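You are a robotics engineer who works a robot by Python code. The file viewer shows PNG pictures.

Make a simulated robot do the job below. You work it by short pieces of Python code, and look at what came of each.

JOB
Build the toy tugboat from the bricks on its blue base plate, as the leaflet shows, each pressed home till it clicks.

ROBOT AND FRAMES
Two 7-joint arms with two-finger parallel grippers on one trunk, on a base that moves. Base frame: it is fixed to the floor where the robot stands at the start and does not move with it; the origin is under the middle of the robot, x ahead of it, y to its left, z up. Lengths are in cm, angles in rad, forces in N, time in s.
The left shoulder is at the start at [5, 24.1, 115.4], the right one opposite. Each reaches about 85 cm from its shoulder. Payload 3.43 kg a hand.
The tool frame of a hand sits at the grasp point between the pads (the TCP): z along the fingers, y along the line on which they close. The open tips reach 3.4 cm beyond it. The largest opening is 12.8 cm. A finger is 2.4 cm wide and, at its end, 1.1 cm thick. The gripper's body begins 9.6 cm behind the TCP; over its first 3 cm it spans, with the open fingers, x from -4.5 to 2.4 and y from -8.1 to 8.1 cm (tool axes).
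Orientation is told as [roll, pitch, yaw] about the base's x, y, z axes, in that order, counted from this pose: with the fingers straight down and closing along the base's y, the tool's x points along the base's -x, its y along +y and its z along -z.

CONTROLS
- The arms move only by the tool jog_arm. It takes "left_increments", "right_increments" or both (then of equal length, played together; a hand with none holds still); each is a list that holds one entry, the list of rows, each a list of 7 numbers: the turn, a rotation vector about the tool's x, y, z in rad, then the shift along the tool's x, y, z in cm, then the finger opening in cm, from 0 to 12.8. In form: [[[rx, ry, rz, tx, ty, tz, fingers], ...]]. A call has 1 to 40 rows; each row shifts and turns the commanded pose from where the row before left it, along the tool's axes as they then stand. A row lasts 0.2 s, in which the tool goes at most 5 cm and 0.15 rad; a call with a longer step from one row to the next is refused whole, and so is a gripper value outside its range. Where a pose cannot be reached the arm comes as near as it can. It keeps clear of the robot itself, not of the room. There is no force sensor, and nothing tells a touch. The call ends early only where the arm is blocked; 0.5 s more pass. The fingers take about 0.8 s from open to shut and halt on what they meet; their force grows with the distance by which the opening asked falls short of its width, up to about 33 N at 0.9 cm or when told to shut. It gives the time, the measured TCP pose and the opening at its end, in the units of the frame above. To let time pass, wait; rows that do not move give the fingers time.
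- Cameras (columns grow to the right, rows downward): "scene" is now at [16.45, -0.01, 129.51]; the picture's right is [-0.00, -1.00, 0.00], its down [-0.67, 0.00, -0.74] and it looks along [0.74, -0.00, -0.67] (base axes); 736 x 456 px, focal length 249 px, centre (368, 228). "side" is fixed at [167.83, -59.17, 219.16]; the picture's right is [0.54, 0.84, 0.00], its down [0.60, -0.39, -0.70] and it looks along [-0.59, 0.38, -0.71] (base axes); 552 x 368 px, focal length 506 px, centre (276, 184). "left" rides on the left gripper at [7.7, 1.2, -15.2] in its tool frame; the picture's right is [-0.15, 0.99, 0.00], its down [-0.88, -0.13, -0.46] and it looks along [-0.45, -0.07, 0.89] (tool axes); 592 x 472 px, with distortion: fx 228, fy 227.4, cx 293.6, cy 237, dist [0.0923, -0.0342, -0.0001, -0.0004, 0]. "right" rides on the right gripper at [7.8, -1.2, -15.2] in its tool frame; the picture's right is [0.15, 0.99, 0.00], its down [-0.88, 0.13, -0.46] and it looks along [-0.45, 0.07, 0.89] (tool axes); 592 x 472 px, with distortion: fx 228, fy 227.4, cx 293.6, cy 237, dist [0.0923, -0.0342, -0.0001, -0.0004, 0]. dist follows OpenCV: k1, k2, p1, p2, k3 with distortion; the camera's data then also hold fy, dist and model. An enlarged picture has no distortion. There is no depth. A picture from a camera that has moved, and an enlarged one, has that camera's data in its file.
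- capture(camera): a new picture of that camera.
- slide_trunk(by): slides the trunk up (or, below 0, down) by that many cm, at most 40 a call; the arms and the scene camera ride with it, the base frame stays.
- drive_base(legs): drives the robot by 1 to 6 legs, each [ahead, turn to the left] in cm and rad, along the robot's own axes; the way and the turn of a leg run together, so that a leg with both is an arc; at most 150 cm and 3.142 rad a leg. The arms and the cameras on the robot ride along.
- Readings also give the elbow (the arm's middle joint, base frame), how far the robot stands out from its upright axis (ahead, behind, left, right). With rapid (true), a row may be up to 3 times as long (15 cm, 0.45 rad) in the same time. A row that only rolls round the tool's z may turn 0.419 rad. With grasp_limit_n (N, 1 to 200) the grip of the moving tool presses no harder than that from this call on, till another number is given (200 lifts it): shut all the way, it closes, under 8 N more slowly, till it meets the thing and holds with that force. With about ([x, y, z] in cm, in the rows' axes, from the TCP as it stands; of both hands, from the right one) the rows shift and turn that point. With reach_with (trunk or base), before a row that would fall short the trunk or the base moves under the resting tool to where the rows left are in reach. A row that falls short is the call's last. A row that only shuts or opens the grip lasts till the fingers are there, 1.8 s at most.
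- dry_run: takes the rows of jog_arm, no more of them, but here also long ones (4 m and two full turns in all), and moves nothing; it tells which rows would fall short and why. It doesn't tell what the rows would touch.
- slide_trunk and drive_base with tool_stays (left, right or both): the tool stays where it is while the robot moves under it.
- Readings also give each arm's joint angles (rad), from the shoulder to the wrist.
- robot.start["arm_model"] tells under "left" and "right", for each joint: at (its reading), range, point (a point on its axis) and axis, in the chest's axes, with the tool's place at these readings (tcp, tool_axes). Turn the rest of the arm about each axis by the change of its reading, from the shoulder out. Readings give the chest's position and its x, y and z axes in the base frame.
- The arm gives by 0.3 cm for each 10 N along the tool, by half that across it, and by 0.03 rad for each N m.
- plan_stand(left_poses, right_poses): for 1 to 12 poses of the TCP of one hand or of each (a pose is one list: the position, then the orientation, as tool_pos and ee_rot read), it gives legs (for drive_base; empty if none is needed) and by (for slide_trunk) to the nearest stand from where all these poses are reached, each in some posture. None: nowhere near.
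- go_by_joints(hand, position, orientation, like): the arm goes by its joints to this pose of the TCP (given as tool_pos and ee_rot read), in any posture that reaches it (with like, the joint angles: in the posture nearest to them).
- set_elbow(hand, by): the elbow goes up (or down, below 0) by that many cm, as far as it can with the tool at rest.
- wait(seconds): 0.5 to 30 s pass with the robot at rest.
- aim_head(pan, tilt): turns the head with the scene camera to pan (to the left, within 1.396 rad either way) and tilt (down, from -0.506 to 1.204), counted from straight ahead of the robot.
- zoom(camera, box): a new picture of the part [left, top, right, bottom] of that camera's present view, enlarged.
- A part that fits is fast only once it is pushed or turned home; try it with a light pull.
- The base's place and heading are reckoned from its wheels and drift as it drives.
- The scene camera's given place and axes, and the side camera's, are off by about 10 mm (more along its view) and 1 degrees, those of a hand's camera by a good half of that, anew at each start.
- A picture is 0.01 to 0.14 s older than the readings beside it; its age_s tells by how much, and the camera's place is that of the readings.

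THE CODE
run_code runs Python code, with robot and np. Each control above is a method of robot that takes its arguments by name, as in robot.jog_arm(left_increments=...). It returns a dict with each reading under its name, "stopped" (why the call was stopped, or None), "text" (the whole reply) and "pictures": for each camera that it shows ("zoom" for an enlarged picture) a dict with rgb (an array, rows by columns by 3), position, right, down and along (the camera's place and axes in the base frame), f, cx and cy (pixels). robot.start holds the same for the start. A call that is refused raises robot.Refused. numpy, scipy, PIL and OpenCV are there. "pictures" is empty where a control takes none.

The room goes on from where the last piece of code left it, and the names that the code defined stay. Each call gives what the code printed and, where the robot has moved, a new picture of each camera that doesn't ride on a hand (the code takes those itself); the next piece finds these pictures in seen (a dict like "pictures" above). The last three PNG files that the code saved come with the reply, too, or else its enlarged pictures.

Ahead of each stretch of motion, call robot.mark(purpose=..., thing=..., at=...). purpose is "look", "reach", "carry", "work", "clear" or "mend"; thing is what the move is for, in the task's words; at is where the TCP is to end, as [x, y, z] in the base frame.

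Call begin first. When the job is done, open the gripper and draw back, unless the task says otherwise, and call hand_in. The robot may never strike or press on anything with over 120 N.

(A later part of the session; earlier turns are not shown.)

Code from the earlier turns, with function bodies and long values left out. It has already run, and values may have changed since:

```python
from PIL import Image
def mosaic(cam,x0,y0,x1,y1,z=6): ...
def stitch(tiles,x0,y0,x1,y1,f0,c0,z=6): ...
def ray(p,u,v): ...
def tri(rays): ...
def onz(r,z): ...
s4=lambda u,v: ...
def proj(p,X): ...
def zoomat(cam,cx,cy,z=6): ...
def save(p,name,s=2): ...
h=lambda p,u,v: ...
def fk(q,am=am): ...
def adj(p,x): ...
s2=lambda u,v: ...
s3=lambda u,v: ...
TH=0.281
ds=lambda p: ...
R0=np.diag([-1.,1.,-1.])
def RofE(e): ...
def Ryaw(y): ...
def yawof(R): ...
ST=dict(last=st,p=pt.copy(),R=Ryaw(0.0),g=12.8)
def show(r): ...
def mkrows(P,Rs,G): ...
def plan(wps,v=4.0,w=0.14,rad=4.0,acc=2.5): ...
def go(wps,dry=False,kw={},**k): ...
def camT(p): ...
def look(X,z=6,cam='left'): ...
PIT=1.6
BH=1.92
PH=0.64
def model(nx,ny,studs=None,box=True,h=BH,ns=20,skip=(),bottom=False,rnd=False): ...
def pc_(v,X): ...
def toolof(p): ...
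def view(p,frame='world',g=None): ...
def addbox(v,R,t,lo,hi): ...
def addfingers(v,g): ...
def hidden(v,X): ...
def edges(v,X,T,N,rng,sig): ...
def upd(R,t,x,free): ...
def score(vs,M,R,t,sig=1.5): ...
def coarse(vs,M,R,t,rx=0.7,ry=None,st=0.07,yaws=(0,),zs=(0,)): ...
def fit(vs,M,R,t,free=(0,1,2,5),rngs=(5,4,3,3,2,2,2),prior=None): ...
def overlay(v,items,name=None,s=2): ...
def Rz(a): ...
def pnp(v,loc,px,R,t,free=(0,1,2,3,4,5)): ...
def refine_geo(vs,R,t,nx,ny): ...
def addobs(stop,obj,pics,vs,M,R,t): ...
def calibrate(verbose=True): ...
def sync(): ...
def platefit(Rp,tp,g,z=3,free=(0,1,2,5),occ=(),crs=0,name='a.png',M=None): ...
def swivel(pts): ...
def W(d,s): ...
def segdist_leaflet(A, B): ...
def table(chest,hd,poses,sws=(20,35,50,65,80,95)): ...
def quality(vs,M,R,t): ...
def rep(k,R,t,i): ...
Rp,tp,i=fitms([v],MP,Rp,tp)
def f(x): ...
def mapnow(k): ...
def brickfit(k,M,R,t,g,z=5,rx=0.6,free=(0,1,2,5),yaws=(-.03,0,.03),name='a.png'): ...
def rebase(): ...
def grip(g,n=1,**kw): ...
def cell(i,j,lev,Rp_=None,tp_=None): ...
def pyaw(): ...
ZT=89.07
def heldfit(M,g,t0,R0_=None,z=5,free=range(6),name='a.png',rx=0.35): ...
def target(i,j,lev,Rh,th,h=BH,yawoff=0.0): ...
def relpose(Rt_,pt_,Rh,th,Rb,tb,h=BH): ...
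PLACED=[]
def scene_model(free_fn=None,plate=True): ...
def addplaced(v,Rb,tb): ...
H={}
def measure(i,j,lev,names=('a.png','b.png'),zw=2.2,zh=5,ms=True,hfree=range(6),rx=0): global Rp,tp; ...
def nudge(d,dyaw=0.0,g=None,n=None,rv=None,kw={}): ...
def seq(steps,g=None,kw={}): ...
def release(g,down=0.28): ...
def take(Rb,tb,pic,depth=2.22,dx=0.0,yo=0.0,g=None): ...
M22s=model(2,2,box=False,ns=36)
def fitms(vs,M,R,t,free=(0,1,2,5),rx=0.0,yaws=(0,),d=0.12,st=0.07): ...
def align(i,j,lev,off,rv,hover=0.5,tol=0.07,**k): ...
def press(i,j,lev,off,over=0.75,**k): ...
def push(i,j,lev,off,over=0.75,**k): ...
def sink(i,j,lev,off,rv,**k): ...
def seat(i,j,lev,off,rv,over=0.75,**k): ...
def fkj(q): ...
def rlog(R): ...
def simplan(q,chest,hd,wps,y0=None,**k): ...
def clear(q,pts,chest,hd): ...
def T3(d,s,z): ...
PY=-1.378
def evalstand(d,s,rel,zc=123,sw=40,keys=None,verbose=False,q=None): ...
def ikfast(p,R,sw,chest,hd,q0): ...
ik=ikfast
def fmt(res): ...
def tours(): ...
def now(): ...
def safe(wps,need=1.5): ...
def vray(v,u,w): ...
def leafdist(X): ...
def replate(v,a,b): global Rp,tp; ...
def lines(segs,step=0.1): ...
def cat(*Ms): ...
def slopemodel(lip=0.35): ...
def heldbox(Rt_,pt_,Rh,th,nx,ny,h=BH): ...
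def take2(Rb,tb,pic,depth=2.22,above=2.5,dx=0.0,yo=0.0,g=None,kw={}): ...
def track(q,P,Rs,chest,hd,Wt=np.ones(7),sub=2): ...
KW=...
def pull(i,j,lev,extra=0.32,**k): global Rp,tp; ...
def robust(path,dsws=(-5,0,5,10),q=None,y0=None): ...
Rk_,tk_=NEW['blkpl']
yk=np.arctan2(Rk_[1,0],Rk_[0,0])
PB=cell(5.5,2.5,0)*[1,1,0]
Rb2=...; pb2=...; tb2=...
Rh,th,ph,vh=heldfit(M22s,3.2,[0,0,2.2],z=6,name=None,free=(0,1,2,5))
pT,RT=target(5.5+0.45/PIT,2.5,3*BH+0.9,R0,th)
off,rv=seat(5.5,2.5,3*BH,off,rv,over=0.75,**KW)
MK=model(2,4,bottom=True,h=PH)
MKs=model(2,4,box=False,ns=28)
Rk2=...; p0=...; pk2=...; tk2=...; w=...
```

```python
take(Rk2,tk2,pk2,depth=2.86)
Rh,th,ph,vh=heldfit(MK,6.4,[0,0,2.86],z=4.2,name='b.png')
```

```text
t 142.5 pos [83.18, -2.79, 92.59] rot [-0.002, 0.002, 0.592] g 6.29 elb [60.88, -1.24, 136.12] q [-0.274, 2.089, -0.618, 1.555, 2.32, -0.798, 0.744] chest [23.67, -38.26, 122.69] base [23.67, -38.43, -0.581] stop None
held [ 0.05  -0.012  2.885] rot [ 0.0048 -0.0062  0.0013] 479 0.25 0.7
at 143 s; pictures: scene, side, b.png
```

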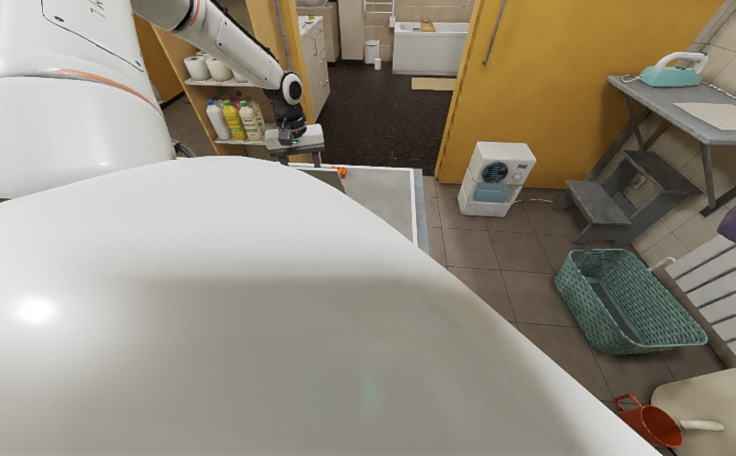

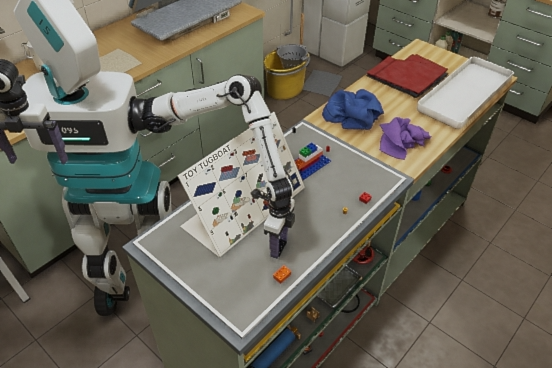

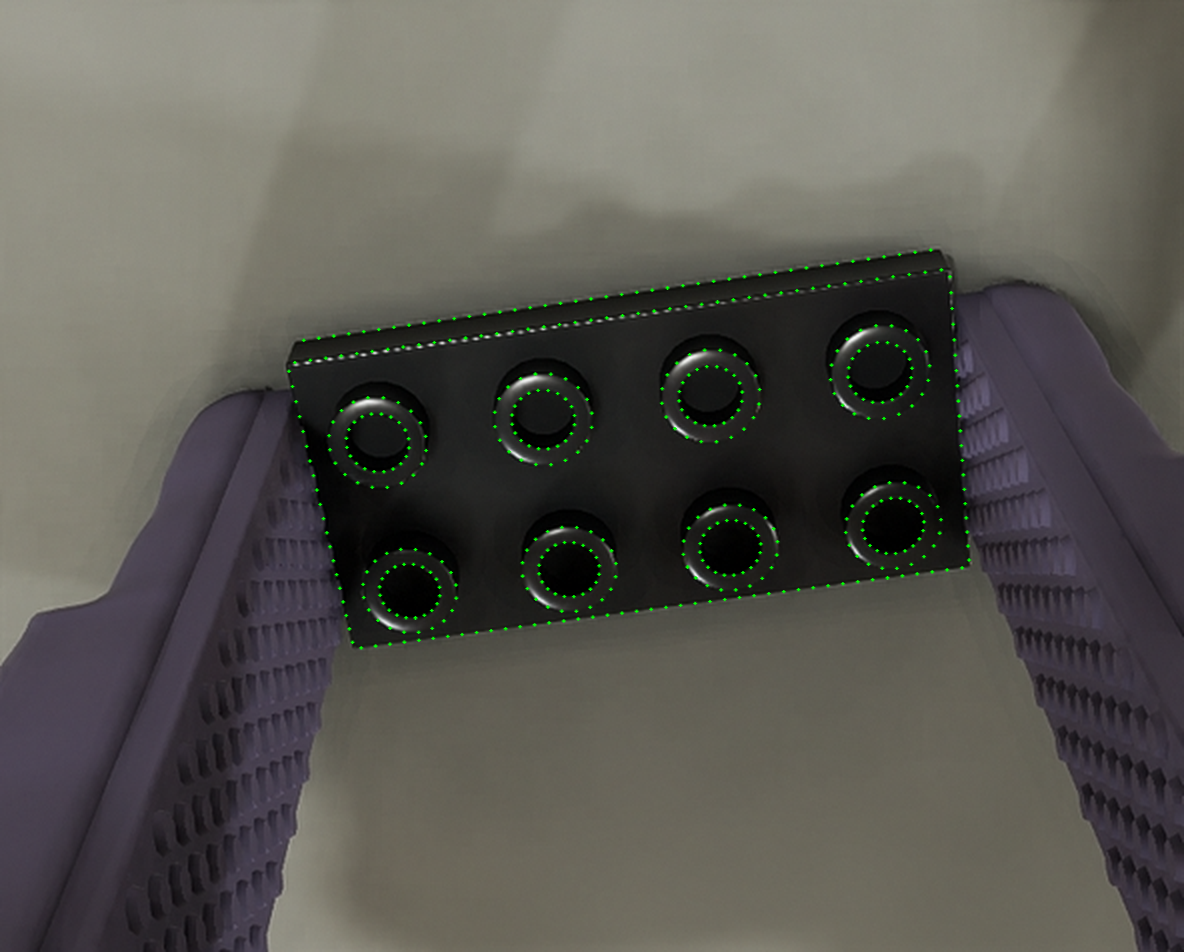

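```python
H.clear();H.update(name='black 2x4 plate',M=MKs,R=Rh,t=th,nx=2,ny=4,h=PH,yo=0)
pT,RT=target(5.5,2.5,4*BH+0.95,R0,th,h=PH)
robot.mark(purpose='carry',thing=H['name'],at=list(map(float,pT-[0,0,.95])))
p0=ST['p'].copy()
w=[(p0*[1,1,0]+[0,0,100],ST['yaw'],0),(T3(36,-22,107),pyaw()+0.2,0),(pT*[1,1,0]+[0,0,105],pyaw(),0),(pT,pyaw(),0)]
KW=dict(zh=4.2,hfree=range(6))
if safe(w,3) and go(w,rad=5):
    off,rv=measure(5.5,2.5,4*BH,**KW)
```

```text
sim: reach err 0.0 clear [10.4  9.  11.4  7.5] q [ 1.04  2.45 -1.76  1.21  2.16 -1.26 -2.18] elbow [ 36.5   7.8 133.7] sw 52
t 147.1 pos [55.74, 29.45, 101.96] rot [0.002, 0.001, -1.393] g 6.29 elb [36.59, 7.78, 133.81] q [1.044, 2.45, -1.752, 1.215, 2.159, -1.257, -2.18] chest [23.55, -38.15, 122.66] base [23.68, -38.43, -0.581] stop None
   err [ 0.14 -0.07  0.04] rows 21
held [ 0.076 -0.009  2.833] [0.008 0.009 0.002] 447 0.69 | plate [55.86 27.96 89.71] [-0.004 -0.001  1.754] 2186 0.67
OFFSET [ 0.079 -0.178  0.961] rot [-0.0053 -0.0104 -0.0032]
at 147 s; pictures: scene, side, a.png, b.png
```

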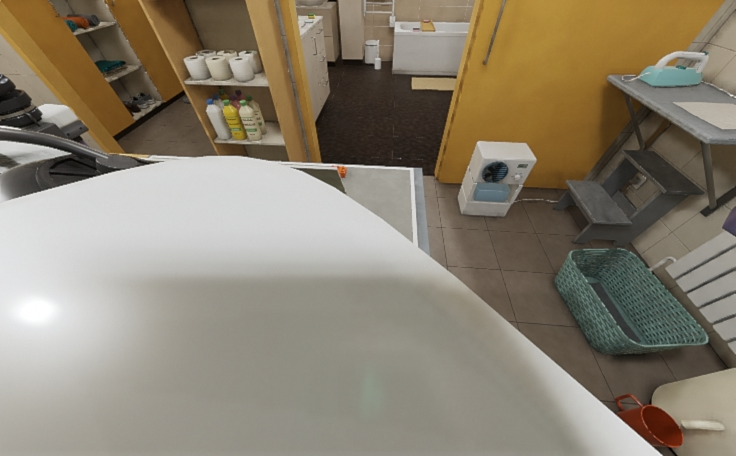

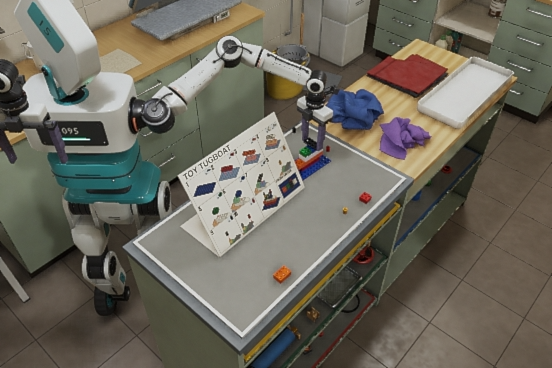

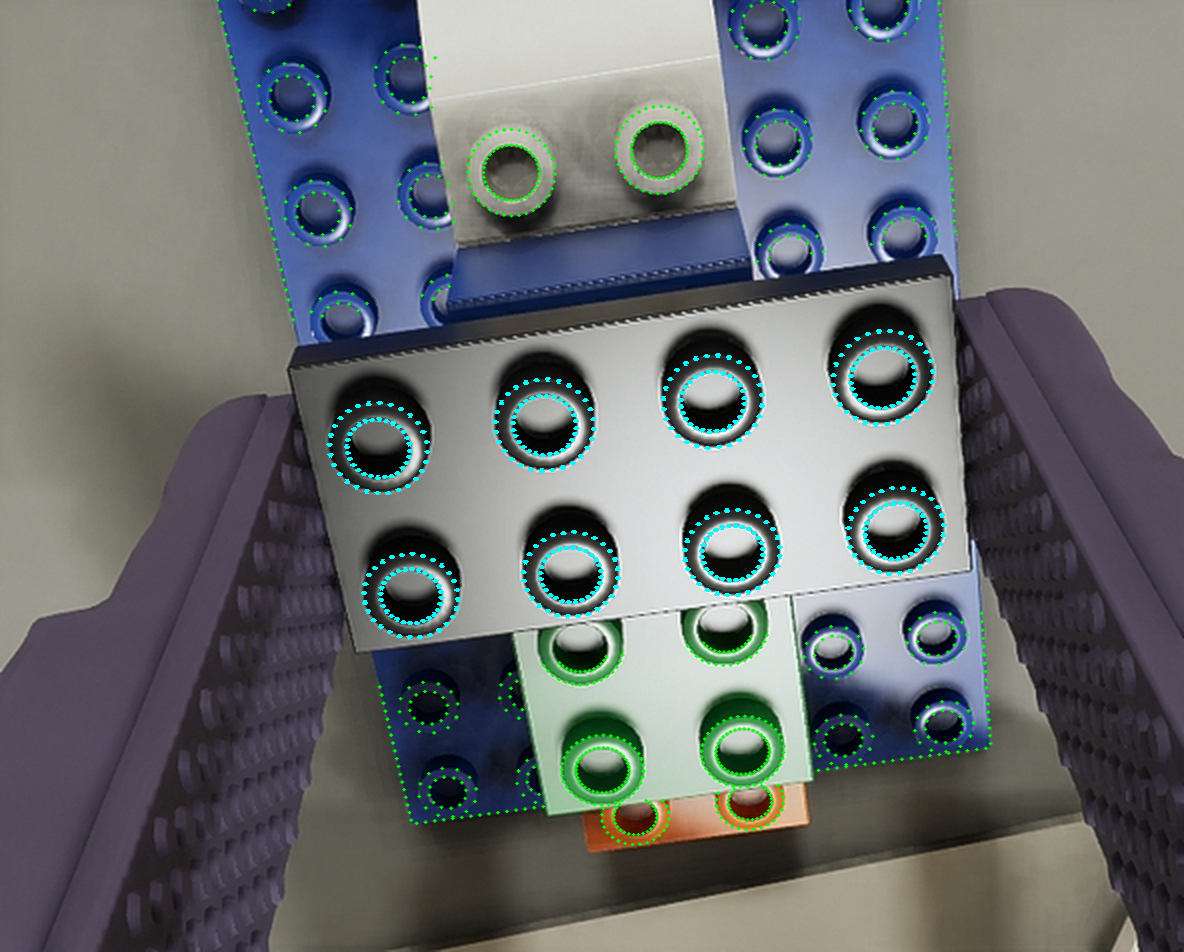

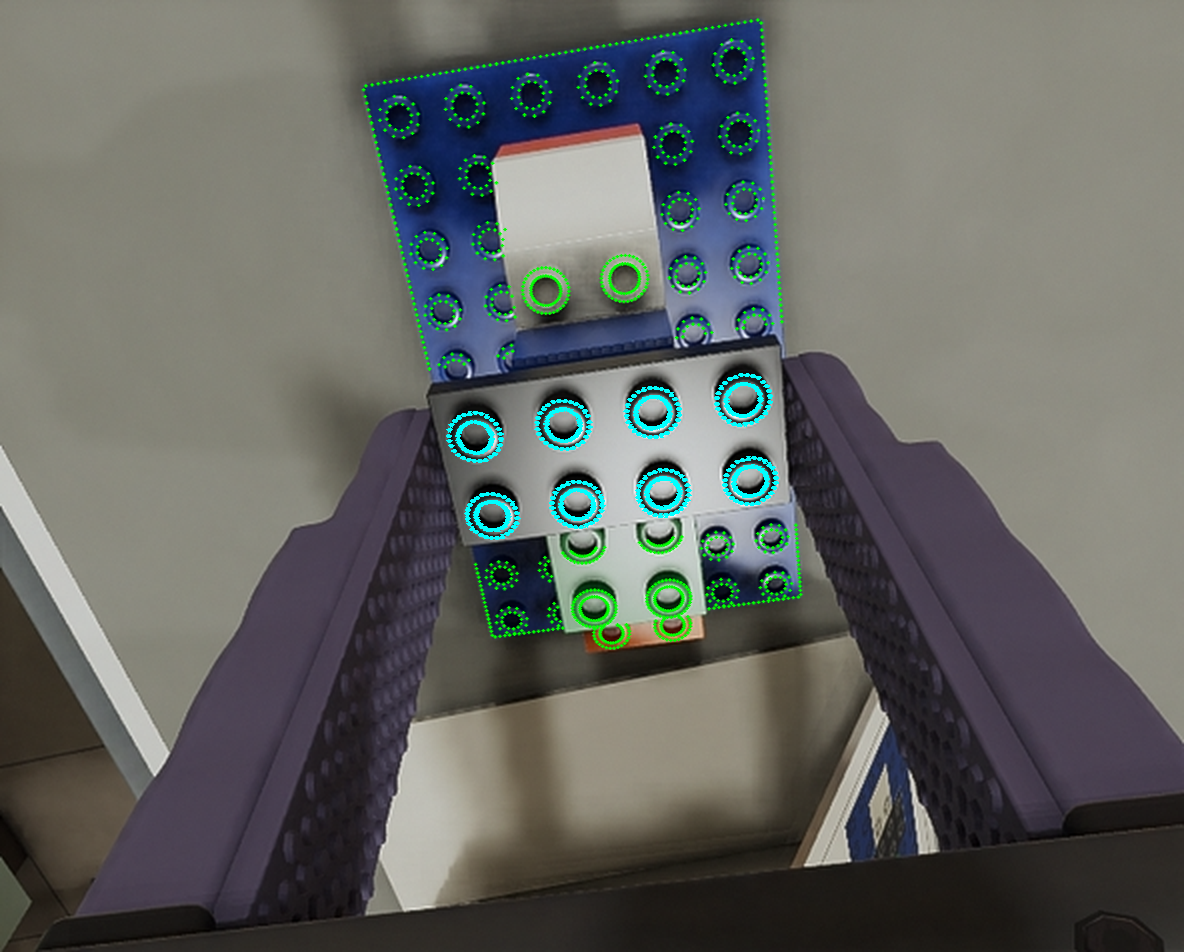

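```python
BIAS=np.array([-0.01,0.005,0])
off,rv=seat(5.5,2.5,4*BH,off,rv,over=0.75,**KW)
```

```text
t 147.7 pos [55.53, 29.39, 101.4] rot [0.003, 0.003, -1.393] g 6.29 elb [36.21, 8.01, 133.36] q [1.051, 2.452, -1.761, 1.222, 2.155, -1.246, -2.176] chest [23.55, -38.14, 122.66] base [23.67, -38.43, -0.581] stop None
   err [ 0.1  -0.01 -0.05]
held [ 0.076 -0.009  2.834] [0.007 0.009 0.002] 448 0.68 | plate [55.79 27.82 89.81] [-0.004 -0.001  1.753] 2285 0.67
OFFSET [ 0.063 -0.048  0.547] rot [-0.006  -0.0102 -0.0027]
t 148.4 pos [55.45, 29.27, 101.21] rot [0.003, 0.003, -1.393] g 6.29 elb [36.01, 7.78, 133.29] q [1.054, 2.454, -1.766, 1.229, 2.152, -1.241, -2.175] chest [23.54, -38.16, 122.67] base [23.68, -38.43, -0.581] stop None
   err [ 0.06 -0.05 -0.03]
held [ 0.077 -0.008  2.833] [0.008 0.01  0.002] 448 0.68 | plate [55.76 27.96 89.68] [-0.005 -0.002  1.75 ] 2182 0.69
OFFSET [-0.003  0.002  0.346] rot [-0.0061 -0.0114  0.0006]
t 149.5 pos [55.44, 29.44, 100.81] rot [0.003, -0.002, -1.389] g 6.29 elb [36.26, 8.14, 132.98] q [1.07, 2.443, -1.778, 1.213, 2.149, -1.241, -2.178] chest [23.57, -38.44, 122.52] base [23.68, -38.43, -0.581] stop None
   err [0.05 0.12 0.67]
held [ 0.075 -0.008  2.837] [0.008 0.009 0.002] 447 0.67 | plate [55.9  27.86 89.72] [-0.004 -0.003  1.752] 2310 0.68
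OFFSET [-0.005  0.004 -0.011] rot [-0.0058 -0.0067  0.0024]
at 149 s; pictures: scene, side, a.png
```

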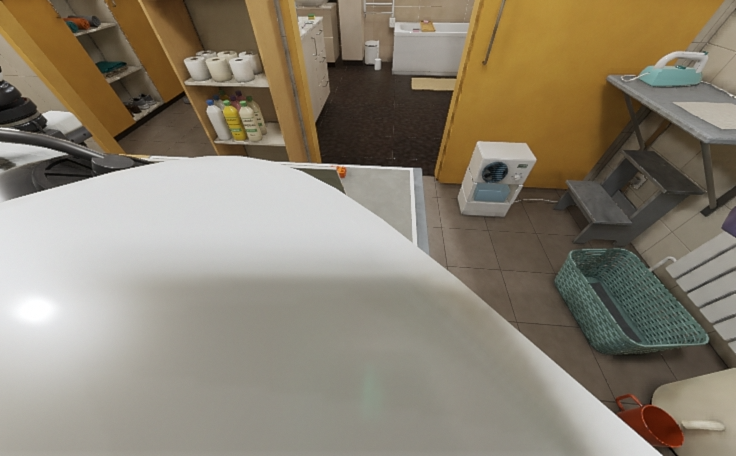

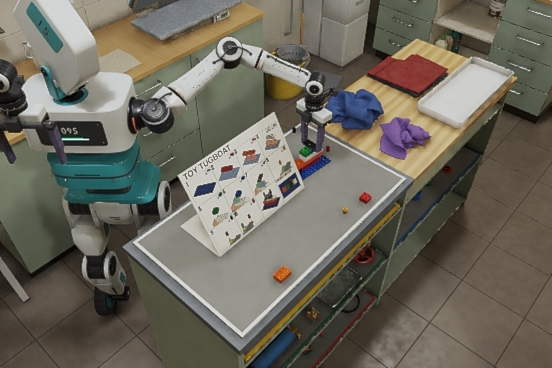

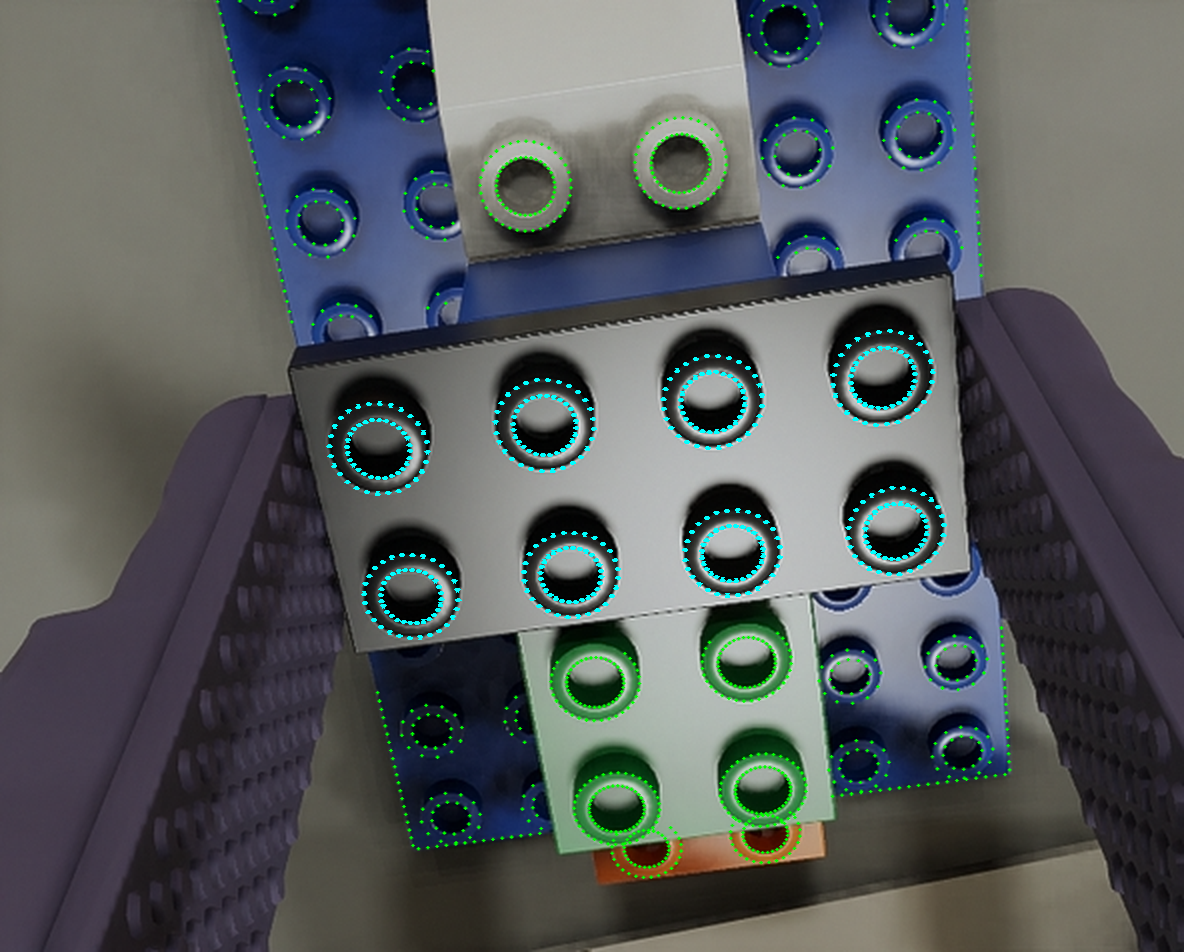

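```python
if pull(5.5,2.5,4*BH,**KW):
    release(7.6,0.33);tp[2]=89.74
    PLACED.append(('black',5.5,2.5,4*BH+PH,2,4,MKs,0,PH))
PY=pyaw()
RND={}
for k in ('yel','rr','blk'): RND[k]=mapnow(k)[0];print(k,RND[k],ds(RND[k]))
def toursC(ys):
    t=[]
    for k,(i,j,lev),y in zip(('yel','blk','rr'),((3,2,4*BH),(3,2,5*BH),(6,4,4*BH+PH)),ys):
        P=cell(i,j,lev+4.14);g=RND[k];hz=P[2]+2.0
        t.append((k,[(np.r_[g,101],y),(np.r_[g,93.2],y),(np.r_[g,hz-1],y),(P*[1,1,0]+[0,0,hz],PY),(P,PY),(P+[0,0,3.5],PY)]))
    return t
def evalC(d,s,rel,zc,sw,ys=(PY,PY,PY)):
    chest=T3(d,s,zc);hd=TH+np.radians(rel);T=toursC(ys)
    q,e,_=ik(T[0][1][0][0],Ryaw(ys[0]),np.radians(sw),chest,hd,np.array([-0.3,2.1,0.1,1.0,2.3,-1.2,-1.0]))
    if e>0.3: return 'noIK'
    out=''
    for k,path in T:
        o=simplan(q,chest,hd,path,y0=PY);q=o[-1][0];C=np.array([clear(a,b,chest,hd) for a,b,_ in o])
        out+=' %s:%.1f/%s/ez%d/sw%d'%(k,max(x[2] for x in o),','.join('%d'%c for c in C.min(0)),min(x[1][3][2] for x in o),np.degrees(swivel(fkj(q)[2])))
    return out
for rel in (-25,-35,-45):
    for s in (-40,-46,-52,-58):
        print(rel,s,evalC(-27.3,s,rel,122.7,40))
```

```text
t 150.3 pos [55.43, 29.27, 101.09] rot [-0.003, -0.006, -1.39] g 6.29 elb [36.33, 7.95, 133.25] q [1.063, 2.449, -1.768, 1.218, 2.149, -1.251, -2.175] chest [23.59, -38.26, 122.47] base [23.67, -38.43, -0.581] stop None
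   err [ 0.04 -0.05 -0.09]
held [ 0.075 -0.009  2.836] [0.008 0.009 0.002] 447 0.67 | plate [55.73 27.83 89.74] [0.    0.002 1.749] 2281 0.69
OFFSET [-0.004  0.002 -0.006] rot [-0.005  -0.0064  0.0018]
tool rose 0.28 plate rose 0.03 HOLDS
t 151.2 pos [55.44, 29.31, 100.89] rot [-0.003, -0.006, -1.39] g 7.67 elb [36.3, 7.99, 133.14] q [1.068, 2.443, -1.773, 1.216, 2.147, -1.248, -2.175] chest [23.58, -38.28, 122.49] base [23.67, -38.43, -0.581] stop None
yel [82.60755241 24.68694291] [ 46.84048415 -31.74789615]
rr [53.313971   39.58595373] [22.82758046 -9.30964997]
blk [36.65465291 35.01282541] [ 5.55345986 -9.08350893]
-25 -40 noIK
-25 -46 noIK
-25 -52 noIK
-25 -58 noIK
-35 -40  yel:2.5/10,10,9,4/ez118/sw103 blk:2.4/18,11,10,5/ez107/sw99 rr:0.0/19,12,11,6/ez116/sw105
-35 -46  yel:0.0/8,10,9,4/ez129/sw54 blk:26.2/17,9,8,5/ez100/sw102 rr:0.0/17,12,11,6/ez118/sw104
-35 -52  yel:0.0/7,9,9,4/ez130/sw47 blk:23.2/17,9,8,5/ez101/sw94 rr:0.0/17,12,11,6/ez124/sw91
-35 -58  yel:0.0/6,7,9,4/ez129/sw44 blk:30.3/18,11,10,5/ez104/sw82 rr:0.0/18,12,11,6/ez127/sw78
-45 -40  yel:0.0/9,10,9,4/ez132/sw47 blk:33.1/7,7,6,4/ez101/sw-70 rr:16.6/8,12,11,7/ez130/sw45
-45 -46  yel:0.0/8,10,9,4/ez132/sw45 blk:36.5/6,2,2,0/ez99/sw-71 rr:10.0/6,10,11,7/ez130/sw54
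-45 -52  yel:0.0/7,10,9,4/ez132/sw41 blk:29.1/13,7,8,5/ez101/sw104 rr:0.0/14,12,11,6/ez117/sw104
-45 -58  yel:0.0/7,9,9,4/ez131/sw45 blk:14.1/14,8,10,5/ez113/sw111 rr:0.0/14,10,11,6/ez115/sw111
at 151 s; pictures: scene, side, a.png
```

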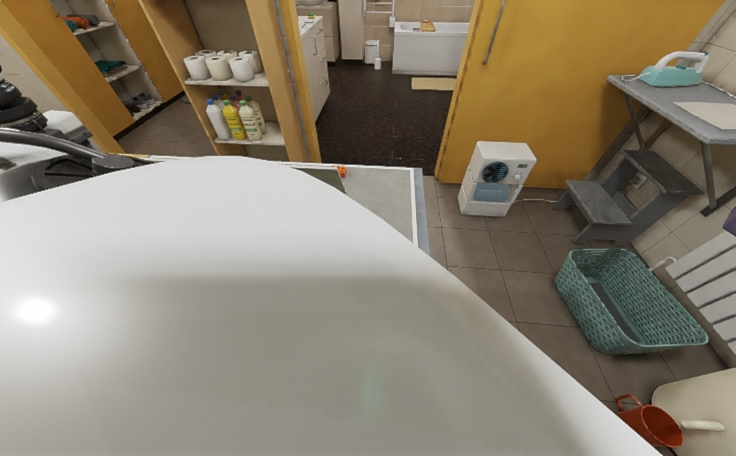

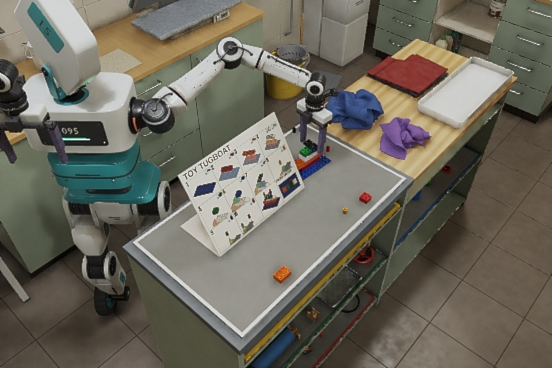

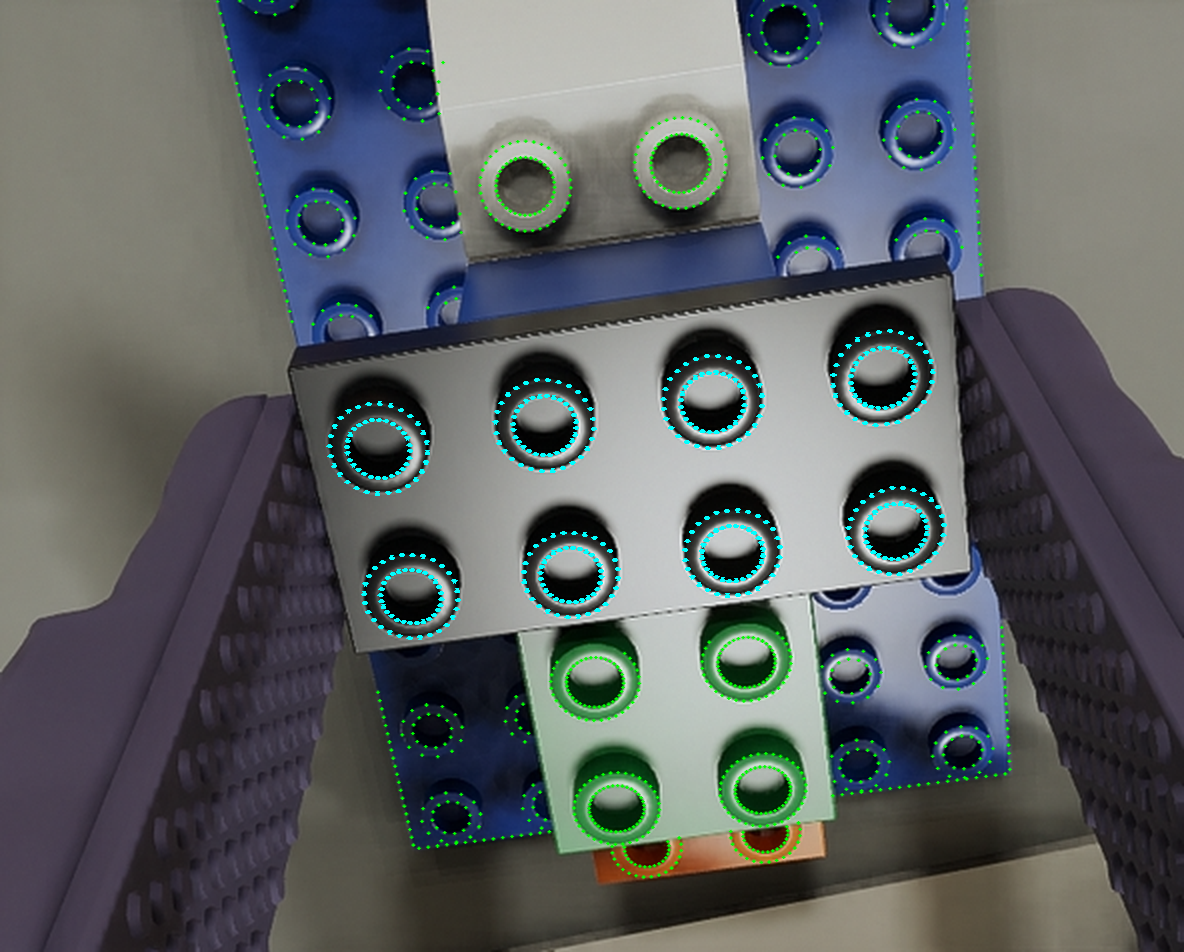

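```python
q,chest,hd=now();p0=ST['p'].copy()
def evalC2(s,rel1,rel2,lift,verbose=False):
    o=simplan(q,chest,hd,[(p0+[0,0,4],PY),lift],y0=PY);q1=o[-1][0];C=np.array([clear(a,b,chest,hd) for a,b,_ in o]);out='lift:%.1f/%d/sw%d'%(max(x[2] for x in o),C.min(),np.degrees(swivel(fkj(q1)[2])))
    cC=T3(-27.3,s,122.6);h1=TH+np.radians(rel1);h2=TH+np.radians(rel2)
    p,R,_,_=fkj(q1);out+=' at%s y%.1f'%(ds(Rz(h1)@p+cC).round(),yawof(Rz(h1)@R))
    T=toursC((PY,PY+0.35,PY));qq=q1
    for (k,path),h in zip(T,(h1,h2,h2)):
        if k=='blk':
            p,R,_,_=fkj(qq);out+=' at%s'%ds(Rz(h2)@p+cC).round()
        o=simplan(qq,cC,h,path,y0=PY);qq=o[-1][0];C=np.array([clear(a,b,cC,h) for a,b,_ in o])
        out+=' %s:%.1f/%s/ez%d/sw%d'%(k,max(x[2] for x in o),','.join('%d'%c for c in C.min(0)),min(x[1][3][2] for x in o),np.degrees(swivel(fkj(qq)[2])))
    return out
for s in (-54,-58):
    for rel1,rel2 in ((-42,-20),(-42,-15),(-48,-25),(-36,-15)):
        print(s,rel1,rel2,evalC2(s,rel1,rel2,(T3(30,-30,123.5),PY)))
```

```text
-54 -42 -20 lift:0.0/6/sw52 at[24. -1.] y-1.3 yel:0.0/7,10,9,4/ez131/sw41 at[ 7. -7.] blk:0.0/22,11,10,5/ez141/sw47 rr:0.0/22,12,11,6/ez134/sw47
-54 -42 -15 lift:0.0/6/sw52 at[24. -1.] y-1.3 yel:0.0/7,10,9,4/ez131/sw41 at[ 3. -4.] blk:0.0/23,11,10,5/ez141/sw48 rr:0.0/23,12,11,6/ez133/sw51
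-54 -48 -25 lift:0.0/6/sw52 at[29. -7.] y-1.4 yel:0.0/6,9,9,4/ez130/sw55 at[ 7. -7.] blk:0.0/20,11,10,5/ez133/sw70 rr:0.0/20,12,11,6/ez132/sw63
-54 -36 -15 lift:0.0/6/sw52 at[18.  4.] y-1.2 yel:0.0/7,9,9,4/ez130/sw44 at[ 8. -8.] blk:0.0/23,11,10,5/ez141/sw47 rr:0.0/23,12,11,6/ez133/sw50
-58 -42 -20 lift:0.0/6/sw52 at[24. -5.] y-1.3 yel:0.0/6,8,9,4/ez130/sw39 at[ 6. -8.] blk:0.0/22,11,10,5/ez141/sw46 rr:0.0/21,12,11,6/ez134/sw46
-58 -42 -15 lift:0.0/6/sw52 at[24. -5.] y-1.3 yel:0.0/6,8,9,4/ez130/sw39 at[ 1. -5.] blk:0.0/23,11,10,5/ez141/sw46 rr:0.0/22,12,11,6/ez133/sw48
-58 -48 -25 lift:0.0/6/sw52 at[ 29. -11.] y-1.4 yel:0.0/5,7,9,4/ez128/sw63 at[ 5. -7.] blk:0.0/20,11,10,5/ez130/sw79 rr:0.0/20,12,11,6/ez130/sw70
-58 -36 -15 lift:0.0/6/sw52 at[18. -0.] y-1.2 yel:0.0/7,8,9,4/ez130/sw41 at[ 7. -8.] blk:0.0/23,11,10,5/ez141/sw46 rr:0.0/22,12,11,6/ez133/sw48
at 151 s; pictures: none, as the robot has not moved
```

```python
print(evalC2(-56,-42,-20,(T3(32,-36,123.5),PY)))
robot.mark(purpose='reach',thing='yellow round brick',at=[float(RND['yel'][0]),float(RND['yel'][1]),93.2])
w=[(p0+[0,0,5],ST['yaw'],7.6),(T3(27,-22,119),ST['yaw'],3.4),(T3(32,-36,123.8),ST['yaw'],3.4)]
if safe(w,3) and go(w,rad=5):
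    q,chest,hd=now();c=ds(chest);goal=np.array([-27.8,-56.0]);d=c-goal;a=np.arctan2(d[1],d[0])+TH
    legs=[[0,float(a-hd)],[-float(np.linalg.norm(d)),0],[0,float(TH+np.radians(-42)-a)]];print(legs)
    if ST['last']['left_tool_pos'][2]>123.3:
        r=robot.drive_base(legs=legs);show(r);ST['last']=r;print(r['text'].splitlines()[-1]);q,chest,hd=now();print(ds(chest),np.degrees(hd-TH),ds(np.array(r['left_tool_pos'])))
        p=robot.capture(camera='left')['pictures']['left'];save(p,'a.png')
```

```text
lift:0.0/5/sw50 at[26. -9.] y-1.3 yel:0.0/7,9,9,4/ez131/sw38 at[ 7. -7.] blk:0.0/22,11,10,5/ez142/sw45 rr:0.0/21,12,11,6/ez134/sw45
sim: reach err 0.0 clear [15.3  8.9 11.2  7.3] q [ 0.48  2.49 -1.05  1.16  2.41 -1.64 -1.87] elbow [ 43.7   1.4 143.9] sw 49
t 153.8 pos [69.41, 16.38, 123.67] rot [-0.002, 0.001, -1.391] g 3.37 elb [43.26, 2.78, 142.51] q [0.576, 2.454, -0.983, 1.182, 2.286, -1.688, -1.808] chest [23.59, -38.31, 122.77] base [23.67, -38.43, -0.581] stop None
   err [-0.12 -0.11 -0.13] rows 11
[[0, -0.6833302353072211], [-19.9129565390286, 0], [0, 0.8142743477847691]]
t 159.5 pos [55.72, 40.95, 123.81] rot [0.0, -0.003, -1.259] g 3.37 elb [31.53, 24.01, 142.46] q [0.581, 2.45, -0.983, 1.18, 2.283, -1.689, -1.808] chest [17.71, -19.27, 122.71] base [17.48, -19.37, -0.447] stop None
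head pan, tilt: [0.951, 0.85]
[-27.70168399 -55.98361996] -41.84773461058294 [25.51751426 -8.6663352 ]
at 159 s; pictures: scene, side, a.png
```

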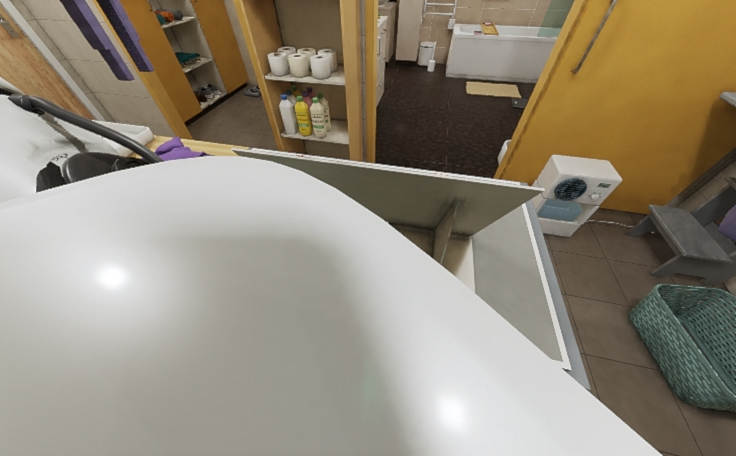

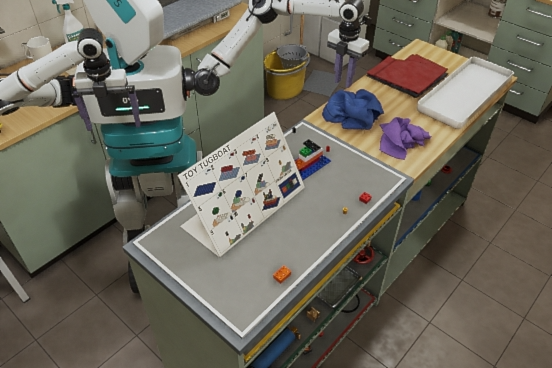

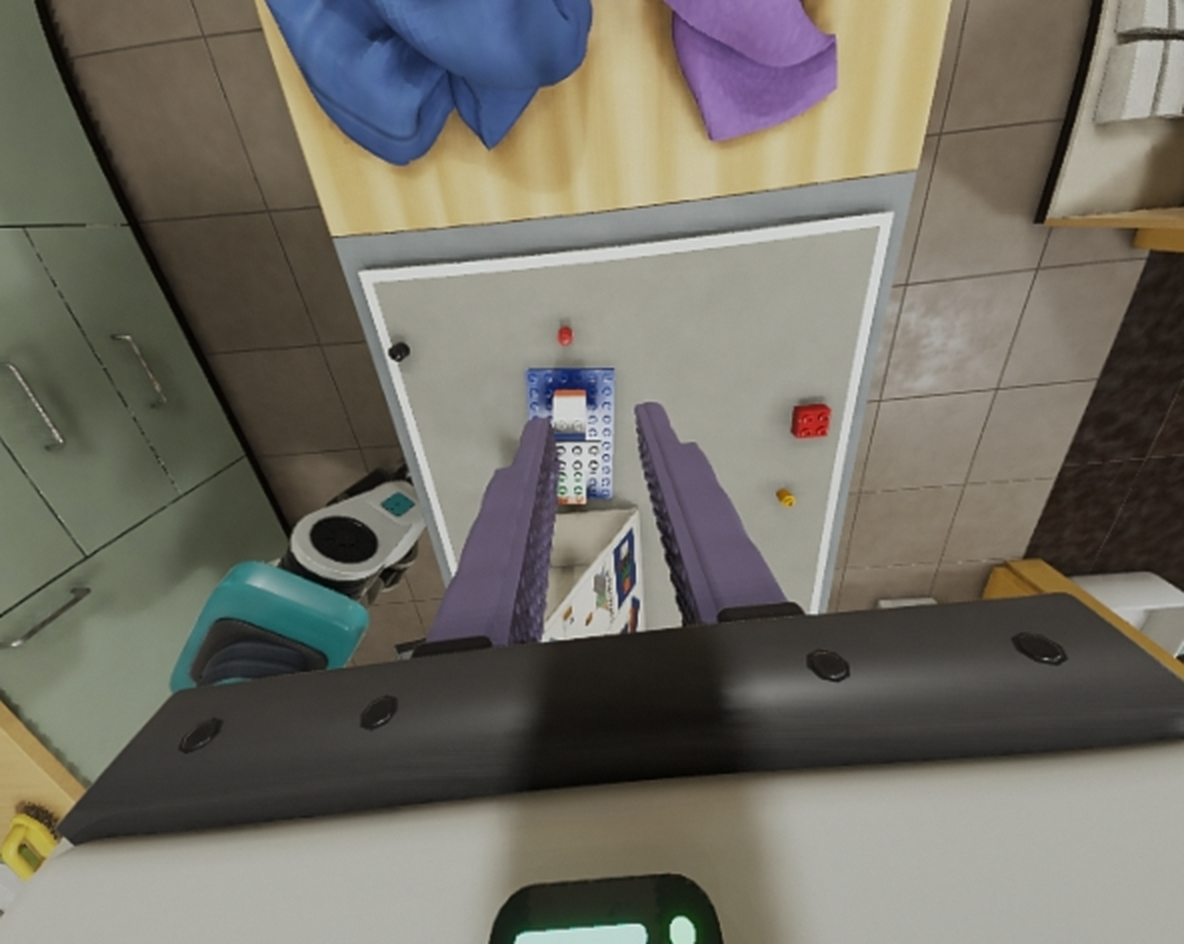

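```python
Rt_,pt_=sync();ST.update(p=pt_.copy(),R=Ryaw(yawof(Rt_)),yaw=yawof(Rt_))
def roundmodel(r=0.77,h=BH,bottom=True):
    a=np.arange(60)*2*np.pi/60;c,s=np.cos(a),np.sin(a);z=np.zeros(60)
    M=cat(model(1,1,box=False,ns=40),(np.c_[r*c,r*s,z],np.c_[-s,c,z],np.tile([0,0,1.],(60,1))))
    return cat(M,(np.c_[r*c,r*s,z-h],np.c_[-s,c,z],np.c_[c,s,z])) if bottom else M
MRD=roundmodel()
pP=look(tp+[0,0,4],4);v=view(pP);addfingers(v,3.4);addplaced(v,Rp,tp);SM=scene_model()
Rb,tb=coarse([v],SM,Rp,tp,1.1,st=0.1,yaws=(-.02,0,.02));v=view(pP);addfingers(v,3.4);addplaced(v,Rb,tb)
Rb,tb,i=fitms([v],SM,Rb,tb);rep('plate',Rb,tb,i);overlay(v,[(SM,Rb,tb)],'b.png');sh=tb-tp;Rp,tp=Rb,tb
ims=[];RP={}
for k in ('yel','blk','rr'):
    t0=np.r_[RND[k]+sh[:2],ZT+BH];p=look(t0,6);v=view(p);addfingers(v,3.4)
    R,t=coarse([v],MRD,np.eye(3),t0,1.3,st=0.08);R,t,i=fitms([v],MRD,R,t,free=(0,1));rep(k,R,t,i);RP[k]=t;print('  map',t0)
    u=pc_(v,t[None])[0].astype(int)*3;im=overlay(v,[(MRD,R,t)],s=3);im=np.pad(im,((250,250),(250,250),(0,0)));ims.append(im[u[1]:u[1]+500,u[0]:u[0]+500])
Image.fromarray(np.hstack(ims)).save('a.png')
PY=pyaw();ty=RP['yel'];P=cell(3,2,4*BH+4.14)
robust([([*ty[:2],101],PY),([*ty[:2],93.2],PY),([*ty[:2],102],PY),(P+[0,0,2.5],PY),(P,PY)])
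```

```text
tool by cam [ 55.804  40.936 123.608] read [55.72, 40.95, 123.81] cmd [ 69.528  16.486 123.8  ]
plate [56.007 27.685 89.569] [0.     0.     1.7434] n 1575 med 0.48 q 0.58
yel [82.633 24.377 90.99 ] [0. 0. 0.] n 170 med 0.26 q 0.62
  map [82.88196197 24.53878387 90.99      ]
blk [37.141 34.538 90.99 ] [0. 0. 0.] n 161 med 0.26 q 0.6
  map [36.92906247 34.86466637 90.99      ]
rr [53.654 39.043 90.99 ] [0. 0. 0.] n 168 med 0.29 q 0.64
  map [53.58838056 39.43779469 90.99      ]
  dsw -5 err 0.0 [7.3 9.2 8.8 4. ] end sw 38 min q2 2.04
  dsw 0 err 0.0 [7.  8.7 8.8 4. ] end sw 42 min q2 1.98
  dsw 5 err 0.0 [6.6 8.2 8.8 4. ] end sw 46 min q2 1.90
  dsw 10 err 0.0 [6.2 7.8 8.8 4. ] end sw 49 min q2 1.81
at 159 s; pictures: b.png, a.png
```

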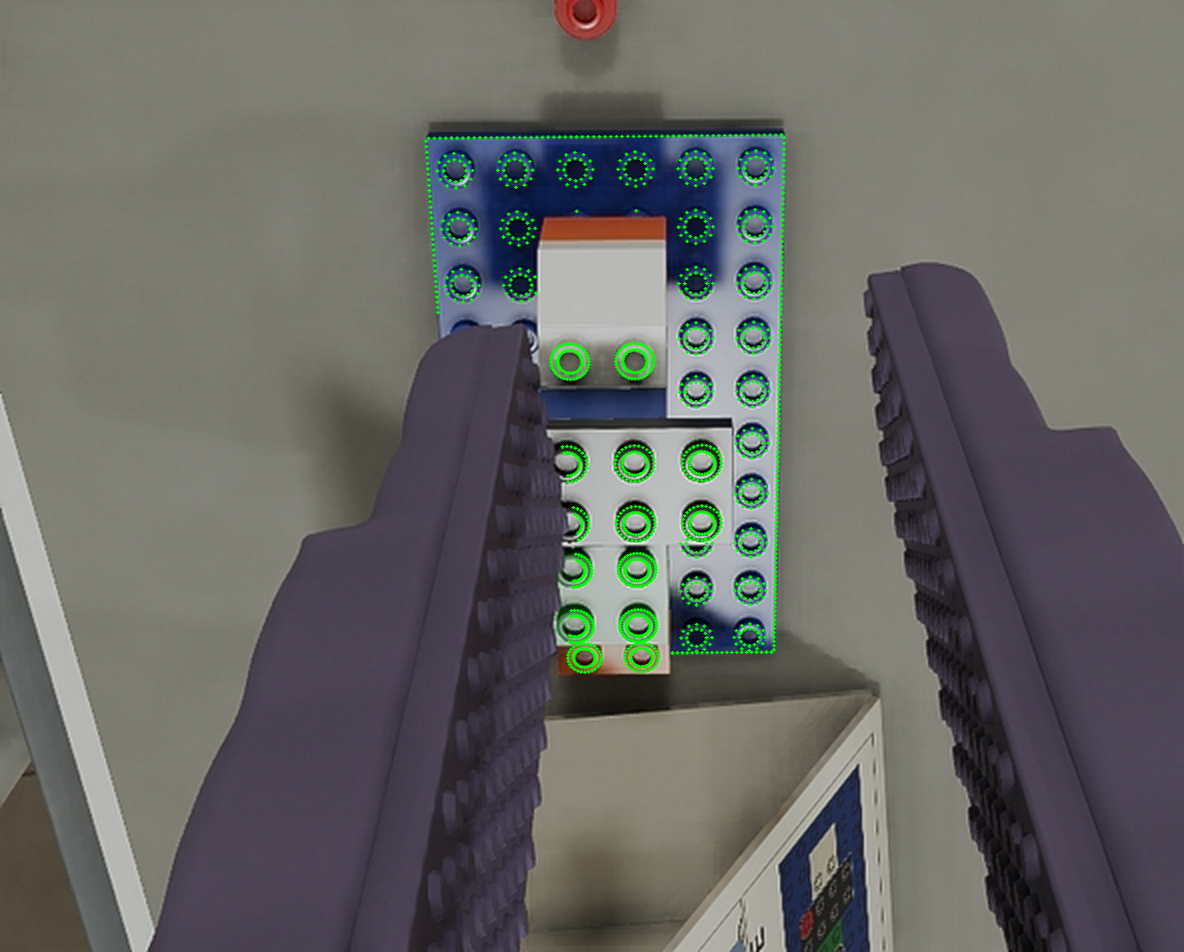

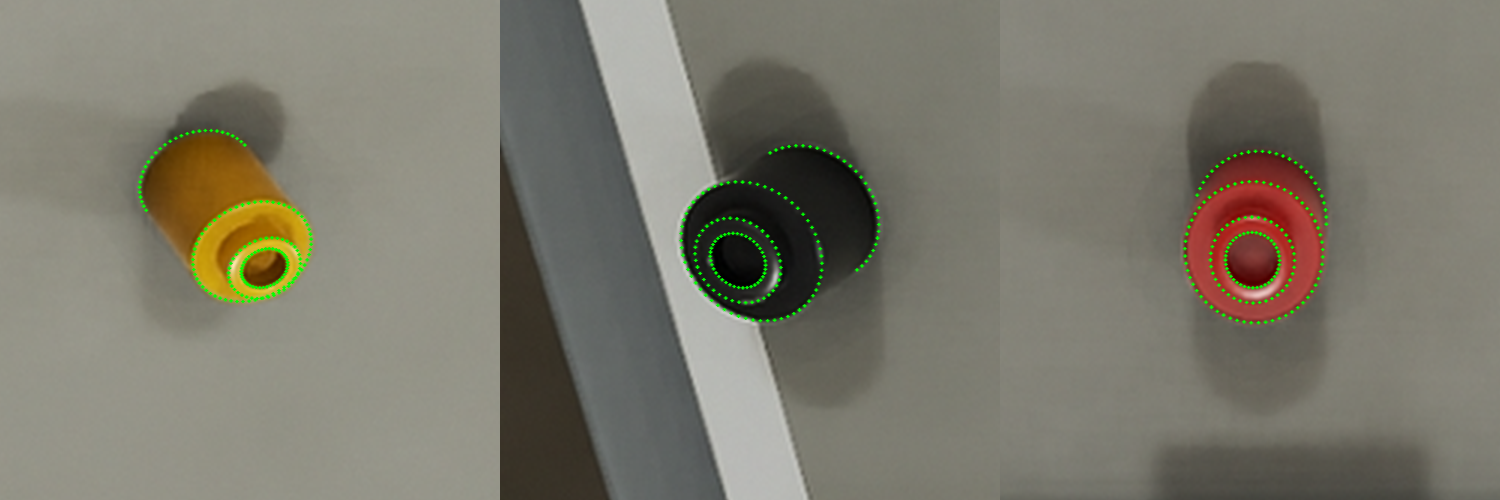

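```python
tp[2]=89.72
w=[([*ty[:2],101],PY,3.4),([*ty[:2],95.9],PY,3.4)]
def roundfit(k,t,g,z=6,free=(0,1),name='b.png',rx=0.6):
    Rt_,pt_=toolof(robot.capture(camera='left')['pictures']['left']);R=Rz(yawof(Rt_))
    return brickfit(k,MRD,R,t,g,z=z,rx=rx,free=free,yaws=(0,),name=name)
if safe(w,3) and go(w,rad=4):
    Rt_,pt_=sync()
    Ry,ty,py,vy=roundfit('yellow',ty,3.4)
    R_,t_,i=fitms([vy],MRD,Ry,ty,free=(0,1,2));rep('free z',R_,t_,i)
    xy,y=mapnow('red22');R_,t_,_,_=brickfit('red22',M22s,Rz(y),np.r_[xy,ZT+BH],3.4,z=5,rx=0.9,name='a.png')
```

```text
sim: reach err 0.0 clear [ 7.1  8.8 25.1 14.6] q [-0.82  2.    0.1   0.99  2.29 -1.16 -1.47] elbow [ 54.8  20.7 130.3] sw 44
t 162.6 pos [82.55, 24.27, 95.99] rot [-0.004, 0.0, -1.392] g 3.37 elb [54.47, 21.32, 129.46] q [-0.846, 1.969, 0.202, 0.981, 2.208, -1.201, -1.445] chest [17.72, -19.26, 122.67] base [17.48, -19.37, -0.447] stop None
   err [-0.08 -0.11  0.09] rows 14
tool by cam [82.495 24.361 95.96 ] read [82.55, 24.27, 95.99] cmd [82.633 24.377 95.9  ]
yellow [82.585 24.255 90.99 ] [ 0.      0.     -1.3938] n 168 med 0.52 q 0.51
free z [82.597 24.113 90.639] [ 0.      0.     -1.3938] n 168 med 0.47 q 0.52
red22 [81.652 34.126 91.   ] [ 0.      0.     -1.2994] n 288 med 0.5 q 0.57
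at 163 s; pictures: scene, side, b.png, a.png
```

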